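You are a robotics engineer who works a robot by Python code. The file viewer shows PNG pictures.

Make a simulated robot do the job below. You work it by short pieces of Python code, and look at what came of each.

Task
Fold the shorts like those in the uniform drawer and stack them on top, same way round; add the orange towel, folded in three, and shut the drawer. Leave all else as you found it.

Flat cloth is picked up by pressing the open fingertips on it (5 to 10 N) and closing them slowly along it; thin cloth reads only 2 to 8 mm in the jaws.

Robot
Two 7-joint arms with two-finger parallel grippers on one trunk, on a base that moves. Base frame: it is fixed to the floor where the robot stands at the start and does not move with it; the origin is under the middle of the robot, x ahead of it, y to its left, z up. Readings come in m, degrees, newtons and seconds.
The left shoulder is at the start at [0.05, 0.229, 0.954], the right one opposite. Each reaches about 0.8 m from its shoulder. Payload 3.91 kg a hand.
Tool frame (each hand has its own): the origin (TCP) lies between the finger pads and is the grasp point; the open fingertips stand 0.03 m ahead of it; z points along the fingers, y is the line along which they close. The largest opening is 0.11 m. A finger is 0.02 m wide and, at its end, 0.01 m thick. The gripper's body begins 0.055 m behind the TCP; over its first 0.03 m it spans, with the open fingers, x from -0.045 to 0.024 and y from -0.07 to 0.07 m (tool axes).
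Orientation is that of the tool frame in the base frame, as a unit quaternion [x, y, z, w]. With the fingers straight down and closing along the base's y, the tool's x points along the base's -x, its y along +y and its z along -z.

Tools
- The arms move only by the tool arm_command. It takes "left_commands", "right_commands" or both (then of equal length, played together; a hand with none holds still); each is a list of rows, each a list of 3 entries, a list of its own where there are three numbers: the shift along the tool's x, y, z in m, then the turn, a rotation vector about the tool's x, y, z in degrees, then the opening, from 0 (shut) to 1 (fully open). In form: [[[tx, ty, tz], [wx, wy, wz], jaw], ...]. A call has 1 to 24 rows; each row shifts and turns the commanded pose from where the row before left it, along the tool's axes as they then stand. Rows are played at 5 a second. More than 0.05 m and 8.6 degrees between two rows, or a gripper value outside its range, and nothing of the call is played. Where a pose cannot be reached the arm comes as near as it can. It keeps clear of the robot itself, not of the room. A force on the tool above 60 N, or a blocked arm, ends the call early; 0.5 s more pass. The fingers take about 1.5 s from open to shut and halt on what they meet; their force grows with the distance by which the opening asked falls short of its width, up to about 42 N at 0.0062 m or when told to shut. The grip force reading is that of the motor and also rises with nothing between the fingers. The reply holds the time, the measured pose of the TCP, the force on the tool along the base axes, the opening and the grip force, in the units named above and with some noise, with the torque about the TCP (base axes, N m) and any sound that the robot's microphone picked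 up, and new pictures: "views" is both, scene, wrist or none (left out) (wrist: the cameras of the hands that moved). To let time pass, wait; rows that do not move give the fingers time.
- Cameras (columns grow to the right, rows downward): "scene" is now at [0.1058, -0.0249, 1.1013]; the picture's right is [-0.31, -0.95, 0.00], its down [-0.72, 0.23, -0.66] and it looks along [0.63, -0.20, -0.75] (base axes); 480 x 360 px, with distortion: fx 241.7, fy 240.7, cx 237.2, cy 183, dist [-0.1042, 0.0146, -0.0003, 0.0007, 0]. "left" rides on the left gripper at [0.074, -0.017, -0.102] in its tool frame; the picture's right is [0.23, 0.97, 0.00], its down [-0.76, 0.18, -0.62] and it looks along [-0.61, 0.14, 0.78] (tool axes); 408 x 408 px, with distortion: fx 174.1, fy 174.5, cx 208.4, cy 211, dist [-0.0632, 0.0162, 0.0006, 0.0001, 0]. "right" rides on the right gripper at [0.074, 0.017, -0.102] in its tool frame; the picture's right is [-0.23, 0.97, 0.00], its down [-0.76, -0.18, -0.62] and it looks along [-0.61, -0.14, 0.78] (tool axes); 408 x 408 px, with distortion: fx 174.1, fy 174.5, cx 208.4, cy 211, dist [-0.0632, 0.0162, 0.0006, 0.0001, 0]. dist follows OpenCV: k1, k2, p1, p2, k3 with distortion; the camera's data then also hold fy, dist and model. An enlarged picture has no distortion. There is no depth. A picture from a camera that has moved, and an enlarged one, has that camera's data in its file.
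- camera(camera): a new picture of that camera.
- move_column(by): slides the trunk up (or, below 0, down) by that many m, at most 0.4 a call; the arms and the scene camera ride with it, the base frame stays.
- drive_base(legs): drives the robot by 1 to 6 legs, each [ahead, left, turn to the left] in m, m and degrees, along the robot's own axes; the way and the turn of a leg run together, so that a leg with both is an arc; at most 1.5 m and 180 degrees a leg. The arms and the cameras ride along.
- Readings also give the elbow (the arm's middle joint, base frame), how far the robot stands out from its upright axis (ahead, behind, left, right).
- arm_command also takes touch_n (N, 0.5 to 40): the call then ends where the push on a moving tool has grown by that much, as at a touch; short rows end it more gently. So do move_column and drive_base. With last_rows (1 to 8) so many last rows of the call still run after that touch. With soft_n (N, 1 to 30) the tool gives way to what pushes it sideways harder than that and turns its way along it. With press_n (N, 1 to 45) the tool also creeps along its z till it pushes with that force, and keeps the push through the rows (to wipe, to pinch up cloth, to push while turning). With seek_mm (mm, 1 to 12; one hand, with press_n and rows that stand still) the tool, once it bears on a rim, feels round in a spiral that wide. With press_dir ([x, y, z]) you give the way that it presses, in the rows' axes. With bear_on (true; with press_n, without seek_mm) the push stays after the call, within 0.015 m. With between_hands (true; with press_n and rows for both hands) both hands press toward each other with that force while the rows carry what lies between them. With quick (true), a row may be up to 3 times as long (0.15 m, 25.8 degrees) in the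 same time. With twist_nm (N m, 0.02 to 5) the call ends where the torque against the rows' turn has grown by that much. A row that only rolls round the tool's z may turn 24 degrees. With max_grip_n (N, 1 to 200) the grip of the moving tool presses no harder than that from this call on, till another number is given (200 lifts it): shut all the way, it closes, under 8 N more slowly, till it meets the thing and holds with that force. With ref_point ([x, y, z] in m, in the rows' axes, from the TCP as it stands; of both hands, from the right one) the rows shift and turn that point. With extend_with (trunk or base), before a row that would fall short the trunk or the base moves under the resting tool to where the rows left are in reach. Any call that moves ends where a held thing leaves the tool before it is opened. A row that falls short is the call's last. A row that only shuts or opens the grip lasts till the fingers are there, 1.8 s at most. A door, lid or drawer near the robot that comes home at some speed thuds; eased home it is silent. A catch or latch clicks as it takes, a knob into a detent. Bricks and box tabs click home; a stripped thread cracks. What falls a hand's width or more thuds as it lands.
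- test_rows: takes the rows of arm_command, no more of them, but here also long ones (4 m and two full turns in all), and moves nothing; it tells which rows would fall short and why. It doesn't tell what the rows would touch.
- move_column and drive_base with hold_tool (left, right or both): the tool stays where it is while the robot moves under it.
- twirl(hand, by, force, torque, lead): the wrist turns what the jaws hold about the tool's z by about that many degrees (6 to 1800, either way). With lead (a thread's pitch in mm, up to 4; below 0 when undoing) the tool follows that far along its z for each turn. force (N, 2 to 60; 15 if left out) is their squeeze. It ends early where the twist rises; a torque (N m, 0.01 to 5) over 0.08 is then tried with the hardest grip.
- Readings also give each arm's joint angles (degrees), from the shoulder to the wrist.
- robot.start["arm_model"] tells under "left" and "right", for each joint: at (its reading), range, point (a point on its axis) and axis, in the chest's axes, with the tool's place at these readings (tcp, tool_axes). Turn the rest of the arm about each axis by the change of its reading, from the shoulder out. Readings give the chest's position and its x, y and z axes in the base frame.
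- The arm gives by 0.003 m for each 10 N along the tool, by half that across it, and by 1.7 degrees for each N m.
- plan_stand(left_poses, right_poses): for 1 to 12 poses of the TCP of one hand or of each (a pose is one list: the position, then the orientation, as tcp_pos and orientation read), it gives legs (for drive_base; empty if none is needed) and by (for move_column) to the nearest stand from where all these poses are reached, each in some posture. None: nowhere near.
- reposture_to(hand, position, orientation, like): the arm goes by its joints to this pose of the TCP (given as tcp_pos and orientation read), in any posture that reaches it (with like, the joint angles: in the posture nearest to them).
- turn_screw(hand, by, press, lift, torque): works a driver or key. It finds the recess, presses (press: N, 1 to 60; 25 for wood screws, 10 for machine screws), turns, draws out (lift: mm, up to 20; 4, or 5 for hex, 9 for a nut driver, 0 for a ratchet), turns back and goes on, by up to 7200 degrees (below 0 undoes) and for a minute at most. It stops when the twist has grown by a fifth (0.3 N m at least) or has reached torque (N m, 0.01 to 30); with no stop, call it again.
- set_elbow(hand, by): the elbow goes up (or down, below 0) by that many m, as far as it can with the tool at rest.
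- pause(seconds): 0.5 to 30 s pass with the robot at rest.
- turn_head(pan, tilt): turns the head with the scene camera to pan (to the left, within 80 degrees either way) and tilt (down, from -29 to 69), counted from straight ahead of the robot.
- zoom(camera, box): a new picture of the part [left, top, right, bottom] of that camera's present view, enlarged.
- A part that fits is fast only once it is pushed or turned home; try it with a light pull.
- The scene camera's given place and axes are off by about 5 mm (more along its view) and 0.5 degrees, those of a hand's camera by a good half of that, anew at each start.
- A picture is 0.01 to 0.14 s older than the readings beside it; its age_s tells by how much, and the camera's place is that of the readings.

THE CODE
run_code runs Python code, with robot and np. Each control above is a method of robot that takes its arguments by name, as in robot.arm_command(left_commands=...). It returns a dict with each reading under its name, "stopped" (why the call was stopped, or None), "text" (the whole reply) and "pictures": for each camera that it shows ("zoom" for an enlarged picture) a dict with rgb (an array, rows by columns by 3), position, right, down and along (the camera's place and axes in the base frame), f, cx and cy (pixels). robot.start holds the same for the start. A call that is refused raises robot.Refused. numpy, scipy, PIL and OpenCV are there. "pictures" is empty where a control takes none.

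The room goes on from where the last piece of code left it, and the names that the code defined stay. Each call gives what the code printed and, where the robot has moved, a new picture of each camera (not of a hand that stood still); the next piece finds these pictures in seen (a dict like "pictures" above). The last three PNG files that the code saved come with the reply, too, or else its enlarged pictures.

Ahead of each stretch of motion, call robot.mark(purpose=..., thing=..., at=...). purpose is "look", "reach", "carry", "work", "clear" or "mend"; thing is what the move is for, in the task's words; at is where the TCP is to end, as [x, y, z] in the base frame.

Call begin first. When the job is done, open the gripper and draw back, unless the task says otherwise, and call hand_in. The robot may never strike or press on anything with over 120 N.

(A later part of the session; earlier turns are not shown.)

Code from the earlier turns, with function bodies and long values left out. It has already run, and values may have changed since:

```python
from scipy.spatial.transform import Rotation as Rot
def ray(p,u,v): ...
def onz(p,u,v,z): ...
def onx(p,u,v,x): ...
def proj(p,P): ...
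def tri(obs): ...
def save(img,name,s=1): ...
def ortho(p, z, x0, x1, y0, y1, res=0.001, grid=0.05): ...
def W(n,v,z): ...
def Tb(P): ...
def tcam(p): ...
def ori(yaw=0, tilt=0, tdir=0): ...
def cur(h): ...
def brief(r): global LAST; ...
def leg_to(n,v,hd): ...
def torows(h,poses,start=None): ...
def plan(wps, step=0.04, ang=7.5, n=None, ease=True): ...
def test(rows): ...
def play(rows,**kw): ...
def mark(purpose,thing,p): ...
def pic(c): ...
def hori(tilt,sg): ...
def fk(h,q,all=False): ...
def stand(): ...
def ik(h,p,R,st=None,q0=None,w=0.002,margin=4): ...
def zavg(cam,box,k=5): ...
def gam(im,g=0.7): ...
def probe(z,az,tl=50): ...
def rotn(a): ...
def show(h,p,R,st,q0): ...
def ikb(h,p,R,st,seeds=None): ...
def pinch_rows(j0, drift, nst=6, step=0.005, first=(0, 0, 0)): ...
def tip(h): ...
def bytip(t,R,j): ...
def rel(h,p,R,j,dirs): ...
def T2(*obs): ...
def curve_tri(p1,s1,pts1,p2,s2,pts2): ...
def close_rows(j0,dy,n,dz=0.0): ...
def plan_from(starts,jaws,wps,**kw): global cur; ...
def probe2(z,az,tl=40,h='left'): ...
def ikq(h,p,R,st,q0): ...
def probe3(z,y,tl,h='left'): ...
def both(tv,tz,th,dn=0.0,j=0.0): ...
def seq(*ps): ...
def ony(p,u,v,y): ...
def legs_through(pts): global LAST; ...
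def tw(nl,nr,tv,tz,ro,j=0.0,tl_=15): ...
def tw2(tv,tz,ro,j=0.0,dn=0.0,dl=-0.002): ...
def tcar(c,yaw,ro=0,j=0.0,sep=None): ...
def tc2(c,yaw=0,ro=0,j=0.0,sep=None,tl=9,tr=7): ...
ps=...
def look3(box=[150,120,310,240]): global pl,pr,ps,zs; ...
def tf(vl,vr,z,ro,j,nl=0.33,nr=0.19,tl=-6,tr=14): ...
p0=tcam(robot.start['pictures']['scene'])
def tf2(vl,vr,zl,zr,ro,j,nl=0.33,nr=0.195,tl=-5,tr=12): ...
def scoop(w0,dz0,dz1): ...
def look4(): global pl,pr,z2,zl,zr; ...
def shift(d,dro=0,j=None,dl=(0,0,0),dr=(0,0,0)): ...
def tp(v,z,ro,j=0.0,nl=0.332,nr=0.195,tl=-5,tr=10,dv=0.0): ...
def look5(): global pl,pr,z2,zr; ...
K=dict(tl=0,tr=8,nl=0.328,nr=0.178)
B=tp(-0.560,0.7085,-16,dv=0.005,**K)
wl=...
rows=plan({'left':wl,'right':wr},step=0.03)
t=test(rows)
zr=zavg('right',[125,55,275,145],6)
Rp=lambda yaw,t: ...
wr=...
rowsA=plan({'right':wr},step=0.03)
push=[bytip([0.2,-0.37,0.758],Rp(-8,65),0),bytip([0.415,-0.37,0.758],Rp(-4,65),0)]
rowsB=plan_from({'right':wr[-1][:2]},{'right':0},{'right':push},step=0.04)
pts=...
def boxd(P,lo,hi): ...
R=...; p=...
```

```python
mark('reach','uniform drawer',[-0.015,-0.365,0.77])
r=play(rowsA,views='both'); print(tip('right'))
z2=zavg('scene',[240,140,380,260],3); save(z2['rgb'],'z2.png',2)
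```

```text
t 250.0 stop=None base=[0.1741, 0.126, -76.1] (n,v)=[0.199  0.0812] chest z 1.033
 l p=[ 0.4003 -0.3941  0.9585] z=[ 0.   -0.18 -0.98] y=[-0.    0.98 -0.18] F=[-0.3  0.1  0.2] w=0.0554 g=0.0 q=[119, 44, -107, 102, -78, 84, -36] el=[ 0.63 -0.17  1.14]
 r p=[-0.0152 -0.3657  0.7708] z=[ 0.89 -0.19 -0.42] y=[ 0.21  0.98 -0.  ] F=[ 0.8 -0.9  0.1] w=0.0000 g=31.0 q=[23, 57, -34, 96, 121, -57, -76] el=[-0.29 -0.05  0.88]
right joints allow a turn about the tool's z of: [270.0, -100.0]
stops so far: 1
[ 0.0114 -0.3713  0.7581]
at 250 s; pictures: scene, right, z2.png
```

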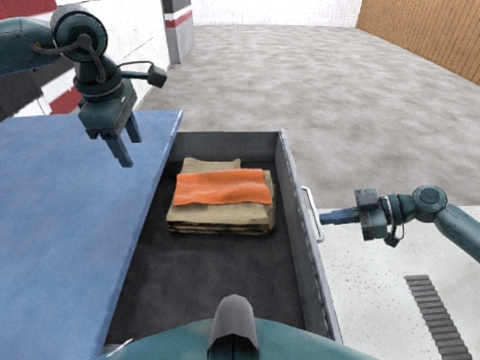

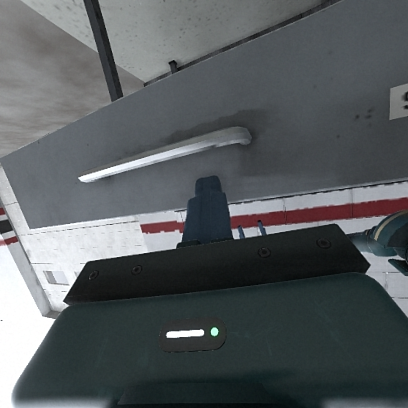

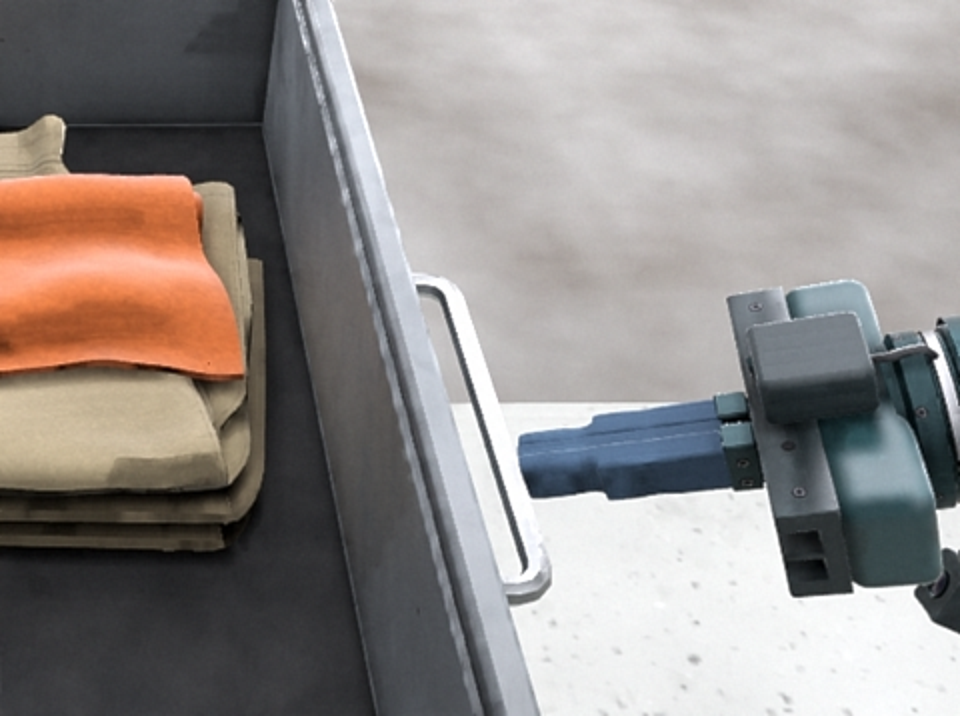

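```python
mark('work','uniform drawer',[0.385,-0.368,0.767])
ns=np.array([0.020,0.028,0.035,0.042,0.050,0.061,0.075,0.092,0.112,0.134,0.157,0.180,0.203,0.226,0.249,0.272,0.294,0.314,0.332,0.347,0.359,0.368,0.374,0.378])
poses=[bytip([n,-0.371,max(0.754,0.758-0.002*(i+1))],Rp(np.interp(n,[0.04,0.38],[-12,-6]),65),0) for i,n in enumerate(ns)]
rows={'right':torows('right',poses)}
t=test(rows)
if 'every row' in t['text']:
    r=play(rows,views='both'); print(tip('right'))
```

```text
24 rows: every row is in reach
t 255.2 stop=None base=[0.1741, 0.126, -76.1] (n,v)=[0.199  0.0812] chest z 1.033
 l p=[ 0.3997 -0.394   0.9591] z=[ 0.   -0.18 -0.98] y=[-0.    0.98 -0.18] F=[-0.3  0.1  0.1] w=0.0554 g=0.1 q=[119, 44, -107, 102, -78, 84, -36] el=[ 0.63 -0.17  1.14]
 r p=[ 0.3484 -0.3661  0.7691] z=[ 0.9  -0.09 -0.42] y=[ 0.1   0.99 -0.  ] F=[-6.9  3.5  4.7] w=0.0000 g=31.3 q=[44, 11, -62, 85, 79, -41, -39] el=[-0.07 -0.18  0.82]
right joints allow a turn about the tool's z of: [220.0, -130.0]
stops so far: 1
[ 0.3755 -0.3689  0.7566]
at 255 s; pictures: scene, right
```

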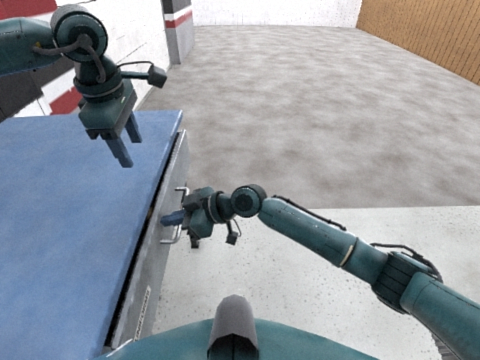

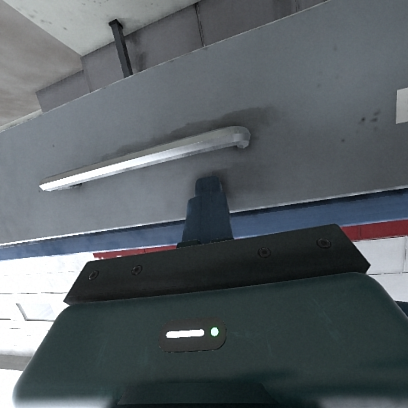

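```python
p,R=cur('right'); t0=tip('right')
poses=[bytip(t0+np.array([0.003*(i+1),0,0]),R,0) for i in range(17)]
r=play({'right':torows('right',poses)},views='both',touch_n=9.0); print(tip('right'))
z2=zavg('scene',[80,90,260,360],3); save(z2['rgb'],'z2.png',2)
```

```text
t 258.5 stop=stopped in row 14 (right hand): the force on the tool changed by as much as was asked; the commanded pose now lies on the row's line, as far along as the tool got base=[0.1742, 0.126, -76.1] (n,v)=[0.1991 0.0812] chest z 1.033
 l p=[ 0.4001 -0.3943  0.9588] z=[ 0.   -0.18 -0.98] y=[-0.    0.98 -0.18] F=[0.  0.  0.1] w=0.0554 g=0.0 q=[119, 44, -107, 102, -78, 84, -36] el=[ 0.63 -0.17  1.14]
 r p=[ 0.3831 -0.3664  0.7673] z=[ 0.9  -0.09 -0.42] y=[0.1  0.99 0.  ] F=[-2.3  1.1  0.6] w=0.0000 g=30.9 q=[45, 6, -63, 80, 77, -40, -38] el=[-0.04 -0.19  0.82]
right joints allow a turn about the tool's z of: [220.0, -130.0]
heard: click
stops so far: 1
stopped in row 14 (right hand): the force on the tool changed by as much as was asked; the commanded pose now lies on the row's line, as far along as the tool got
[ 0.4102 -0.3691  0.7548]
at 258 s; pictures: scene, right, z2.png
```

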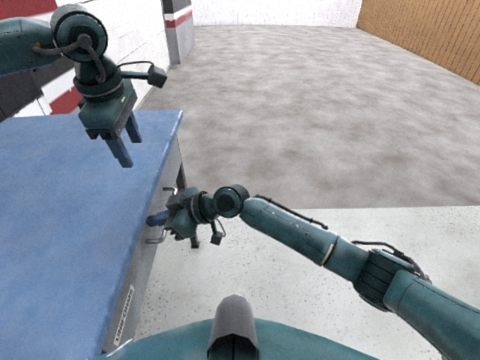

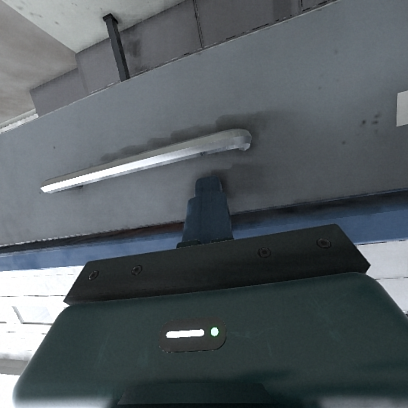

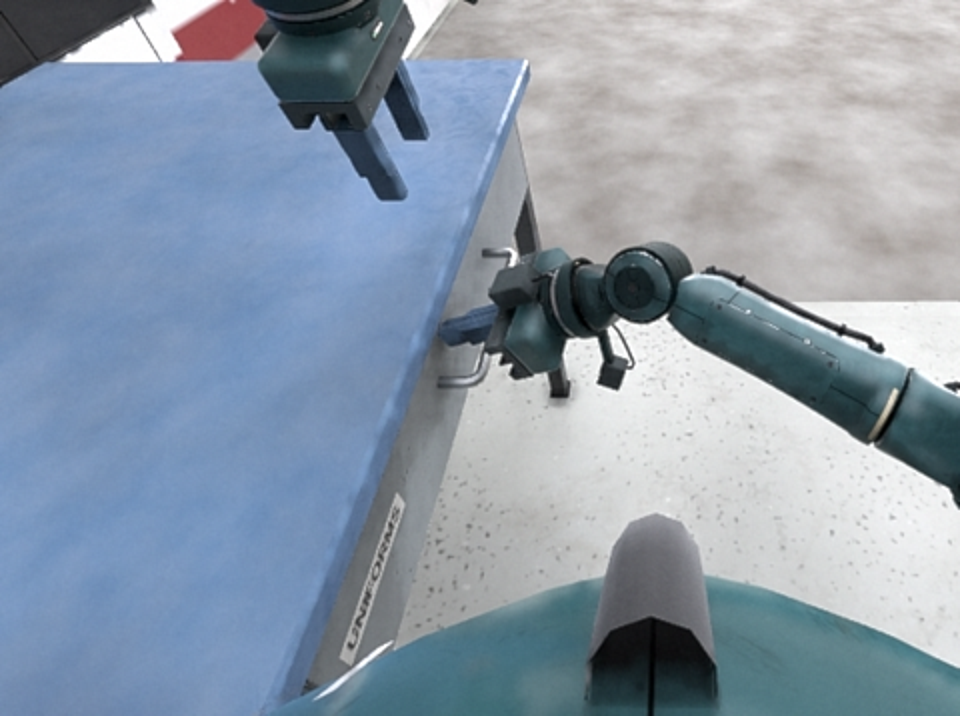

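```python
zh=zavg('scene',[135,175,205,255],5); save(gam(zh['rgb']),'z1.png',2)
# handle corners: start picture vs now
print('start', [np.round(onz(p0,u/2,v/2,0.724),3).tolist() for u,v in [(566,323),(668,274)]])
print('open ', [np.round(onz(ps,u,v,0.724),3).tolist() for u,v in [(322.5,239.5),(307.5,188.5)]])
for n in (0.378,0.41):
    print(n,(proj(zh,np.array([[n,-0.34,0.724],[n,-0.51,0.724]]))*2).round(0).tolist())
```

```text
start [[0.378, -0.345, 0.724], [0.381, -0.515, 0.724]]
open  [[0.002, -0.349, 0.724], [0.002, -0.522, 0.724]]
0.378 [[390.0, 595.0], [523.0, 142.0]]
0.41 [[268.0, 595.0], [423.0, 141.0]]
at 258 s; pictures: z1.png
```

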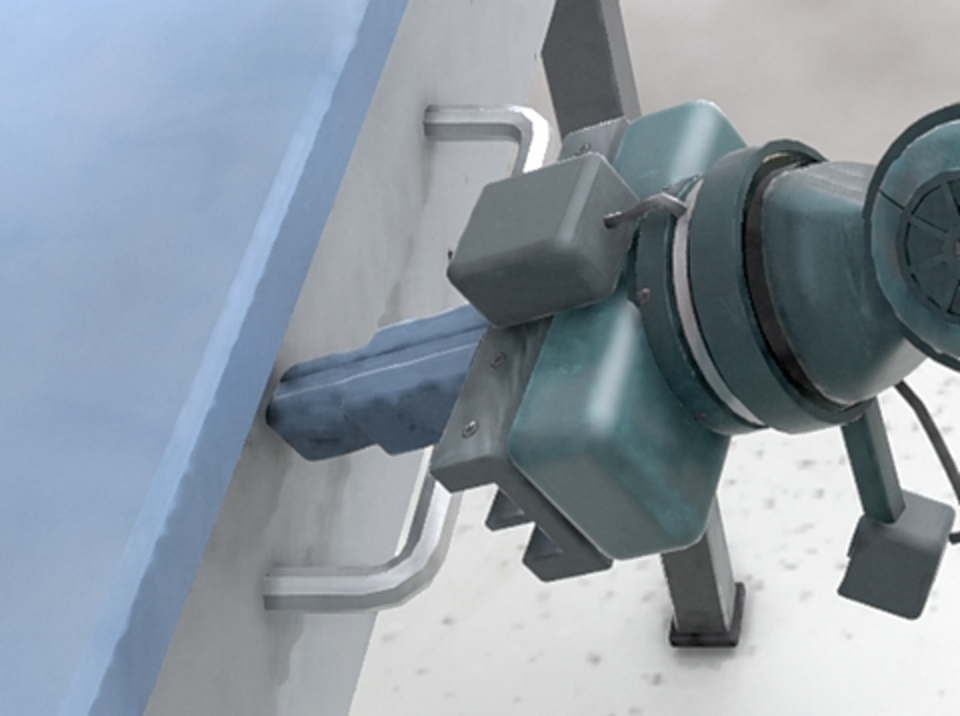

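```python
mark('clear','uniform drawer',[0.20,-0.36,0.80])
pR,RR=cur('right'); pL,RL=cur('left'); tR=tip('right'); tL=tip('left')
wr=[bytip(tR+np.array([-0.05,0,0.008]),RR,0.2),bytip(tR+np.array([-0.19,0.005,0.035]),RR,1.0)]
wl=[bytip(tL+np.array([0,0.01,0.012]),RL,0.65),bytip(tL+np.array([0,0.04,0.045]),RL,1.0)]
rows=plan({'left':wl,'right':wr},step=0.025)
t=test(rows)
if 'every row' in t['text']:
    r=play(rows,views='both')
    zh=zavg('scene',[135,175,205,255],4); save(gam(zh['rgb']),'z1.png',2)
```

```text
9 rows: every row is in reach
t 260.6 stop=None base=[0.1741, 0.126, -76.1] (n,v)=[0.199  0.0812] chest z 1.033
 l p=[ 0.4002 -0.3538  1.0042] z=[-0.   -0.18 -0.98] y=[-0.    0.98 -0.18] F=[-0.1  0.1  0.1] w=0.1101 g=0.0 q=[124, 48, -103, 108, -73, 90, -32] el=[ 0.64 -0.15  1.15]
 r p=[ 0.1934 -0.3616  0.8024] z=[ 0.9  -0.1  -0.42] y=[ 0.11  0.99 -0.  ] F=[ 1.  -0.6  0.3] w=0.1098 g=0.1 q=[39, 35, -51, 103, 93, -49, -46] el=[-0.19 -0.14  0.84]
left joints allow a turn about the tool's z of: [140.0, -220.0]
right joints allow a turn about the tool's z of: [220.0, -120.0]
stops so far: 1
at 261 s; pictures: scene, right, left, z1.png
```

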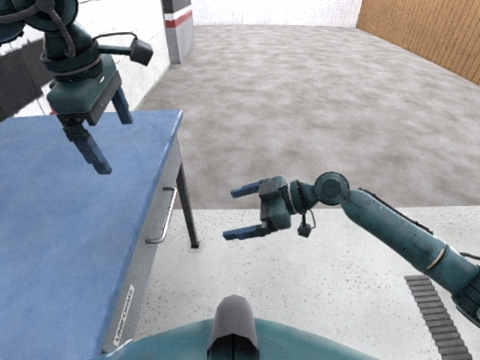

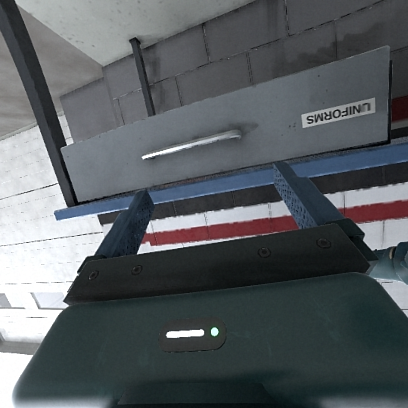

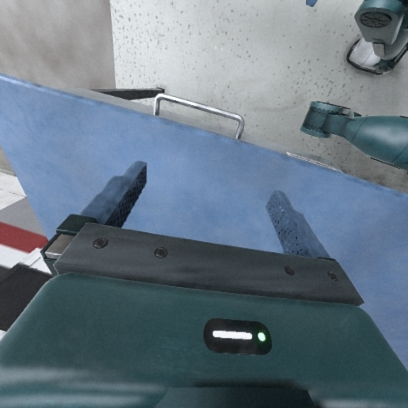

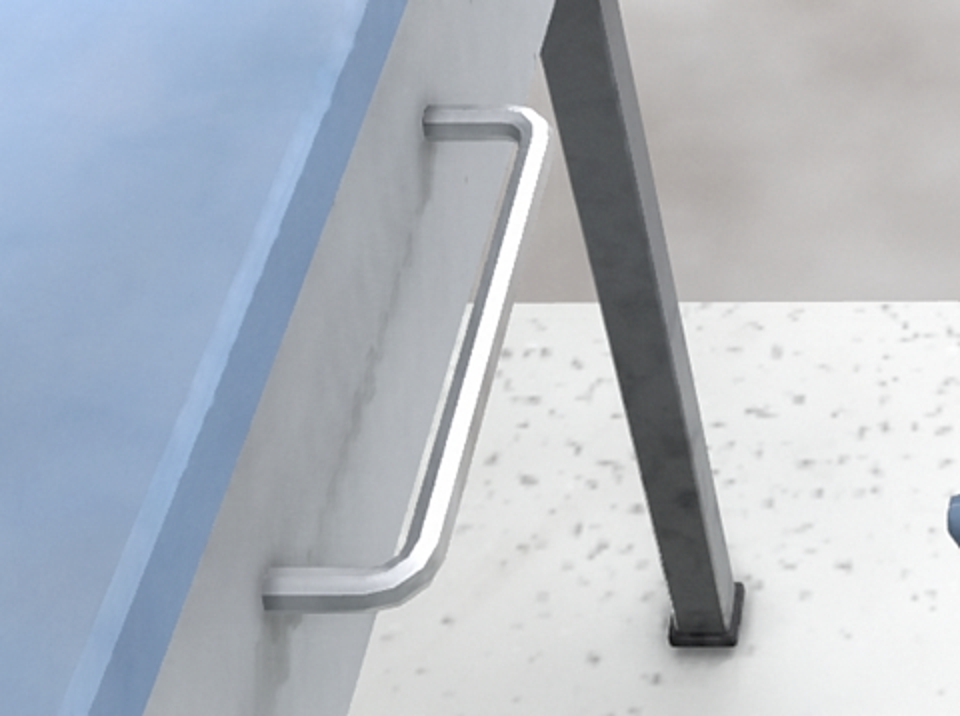

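Request:
hand_in()

```text
Handed in.
```

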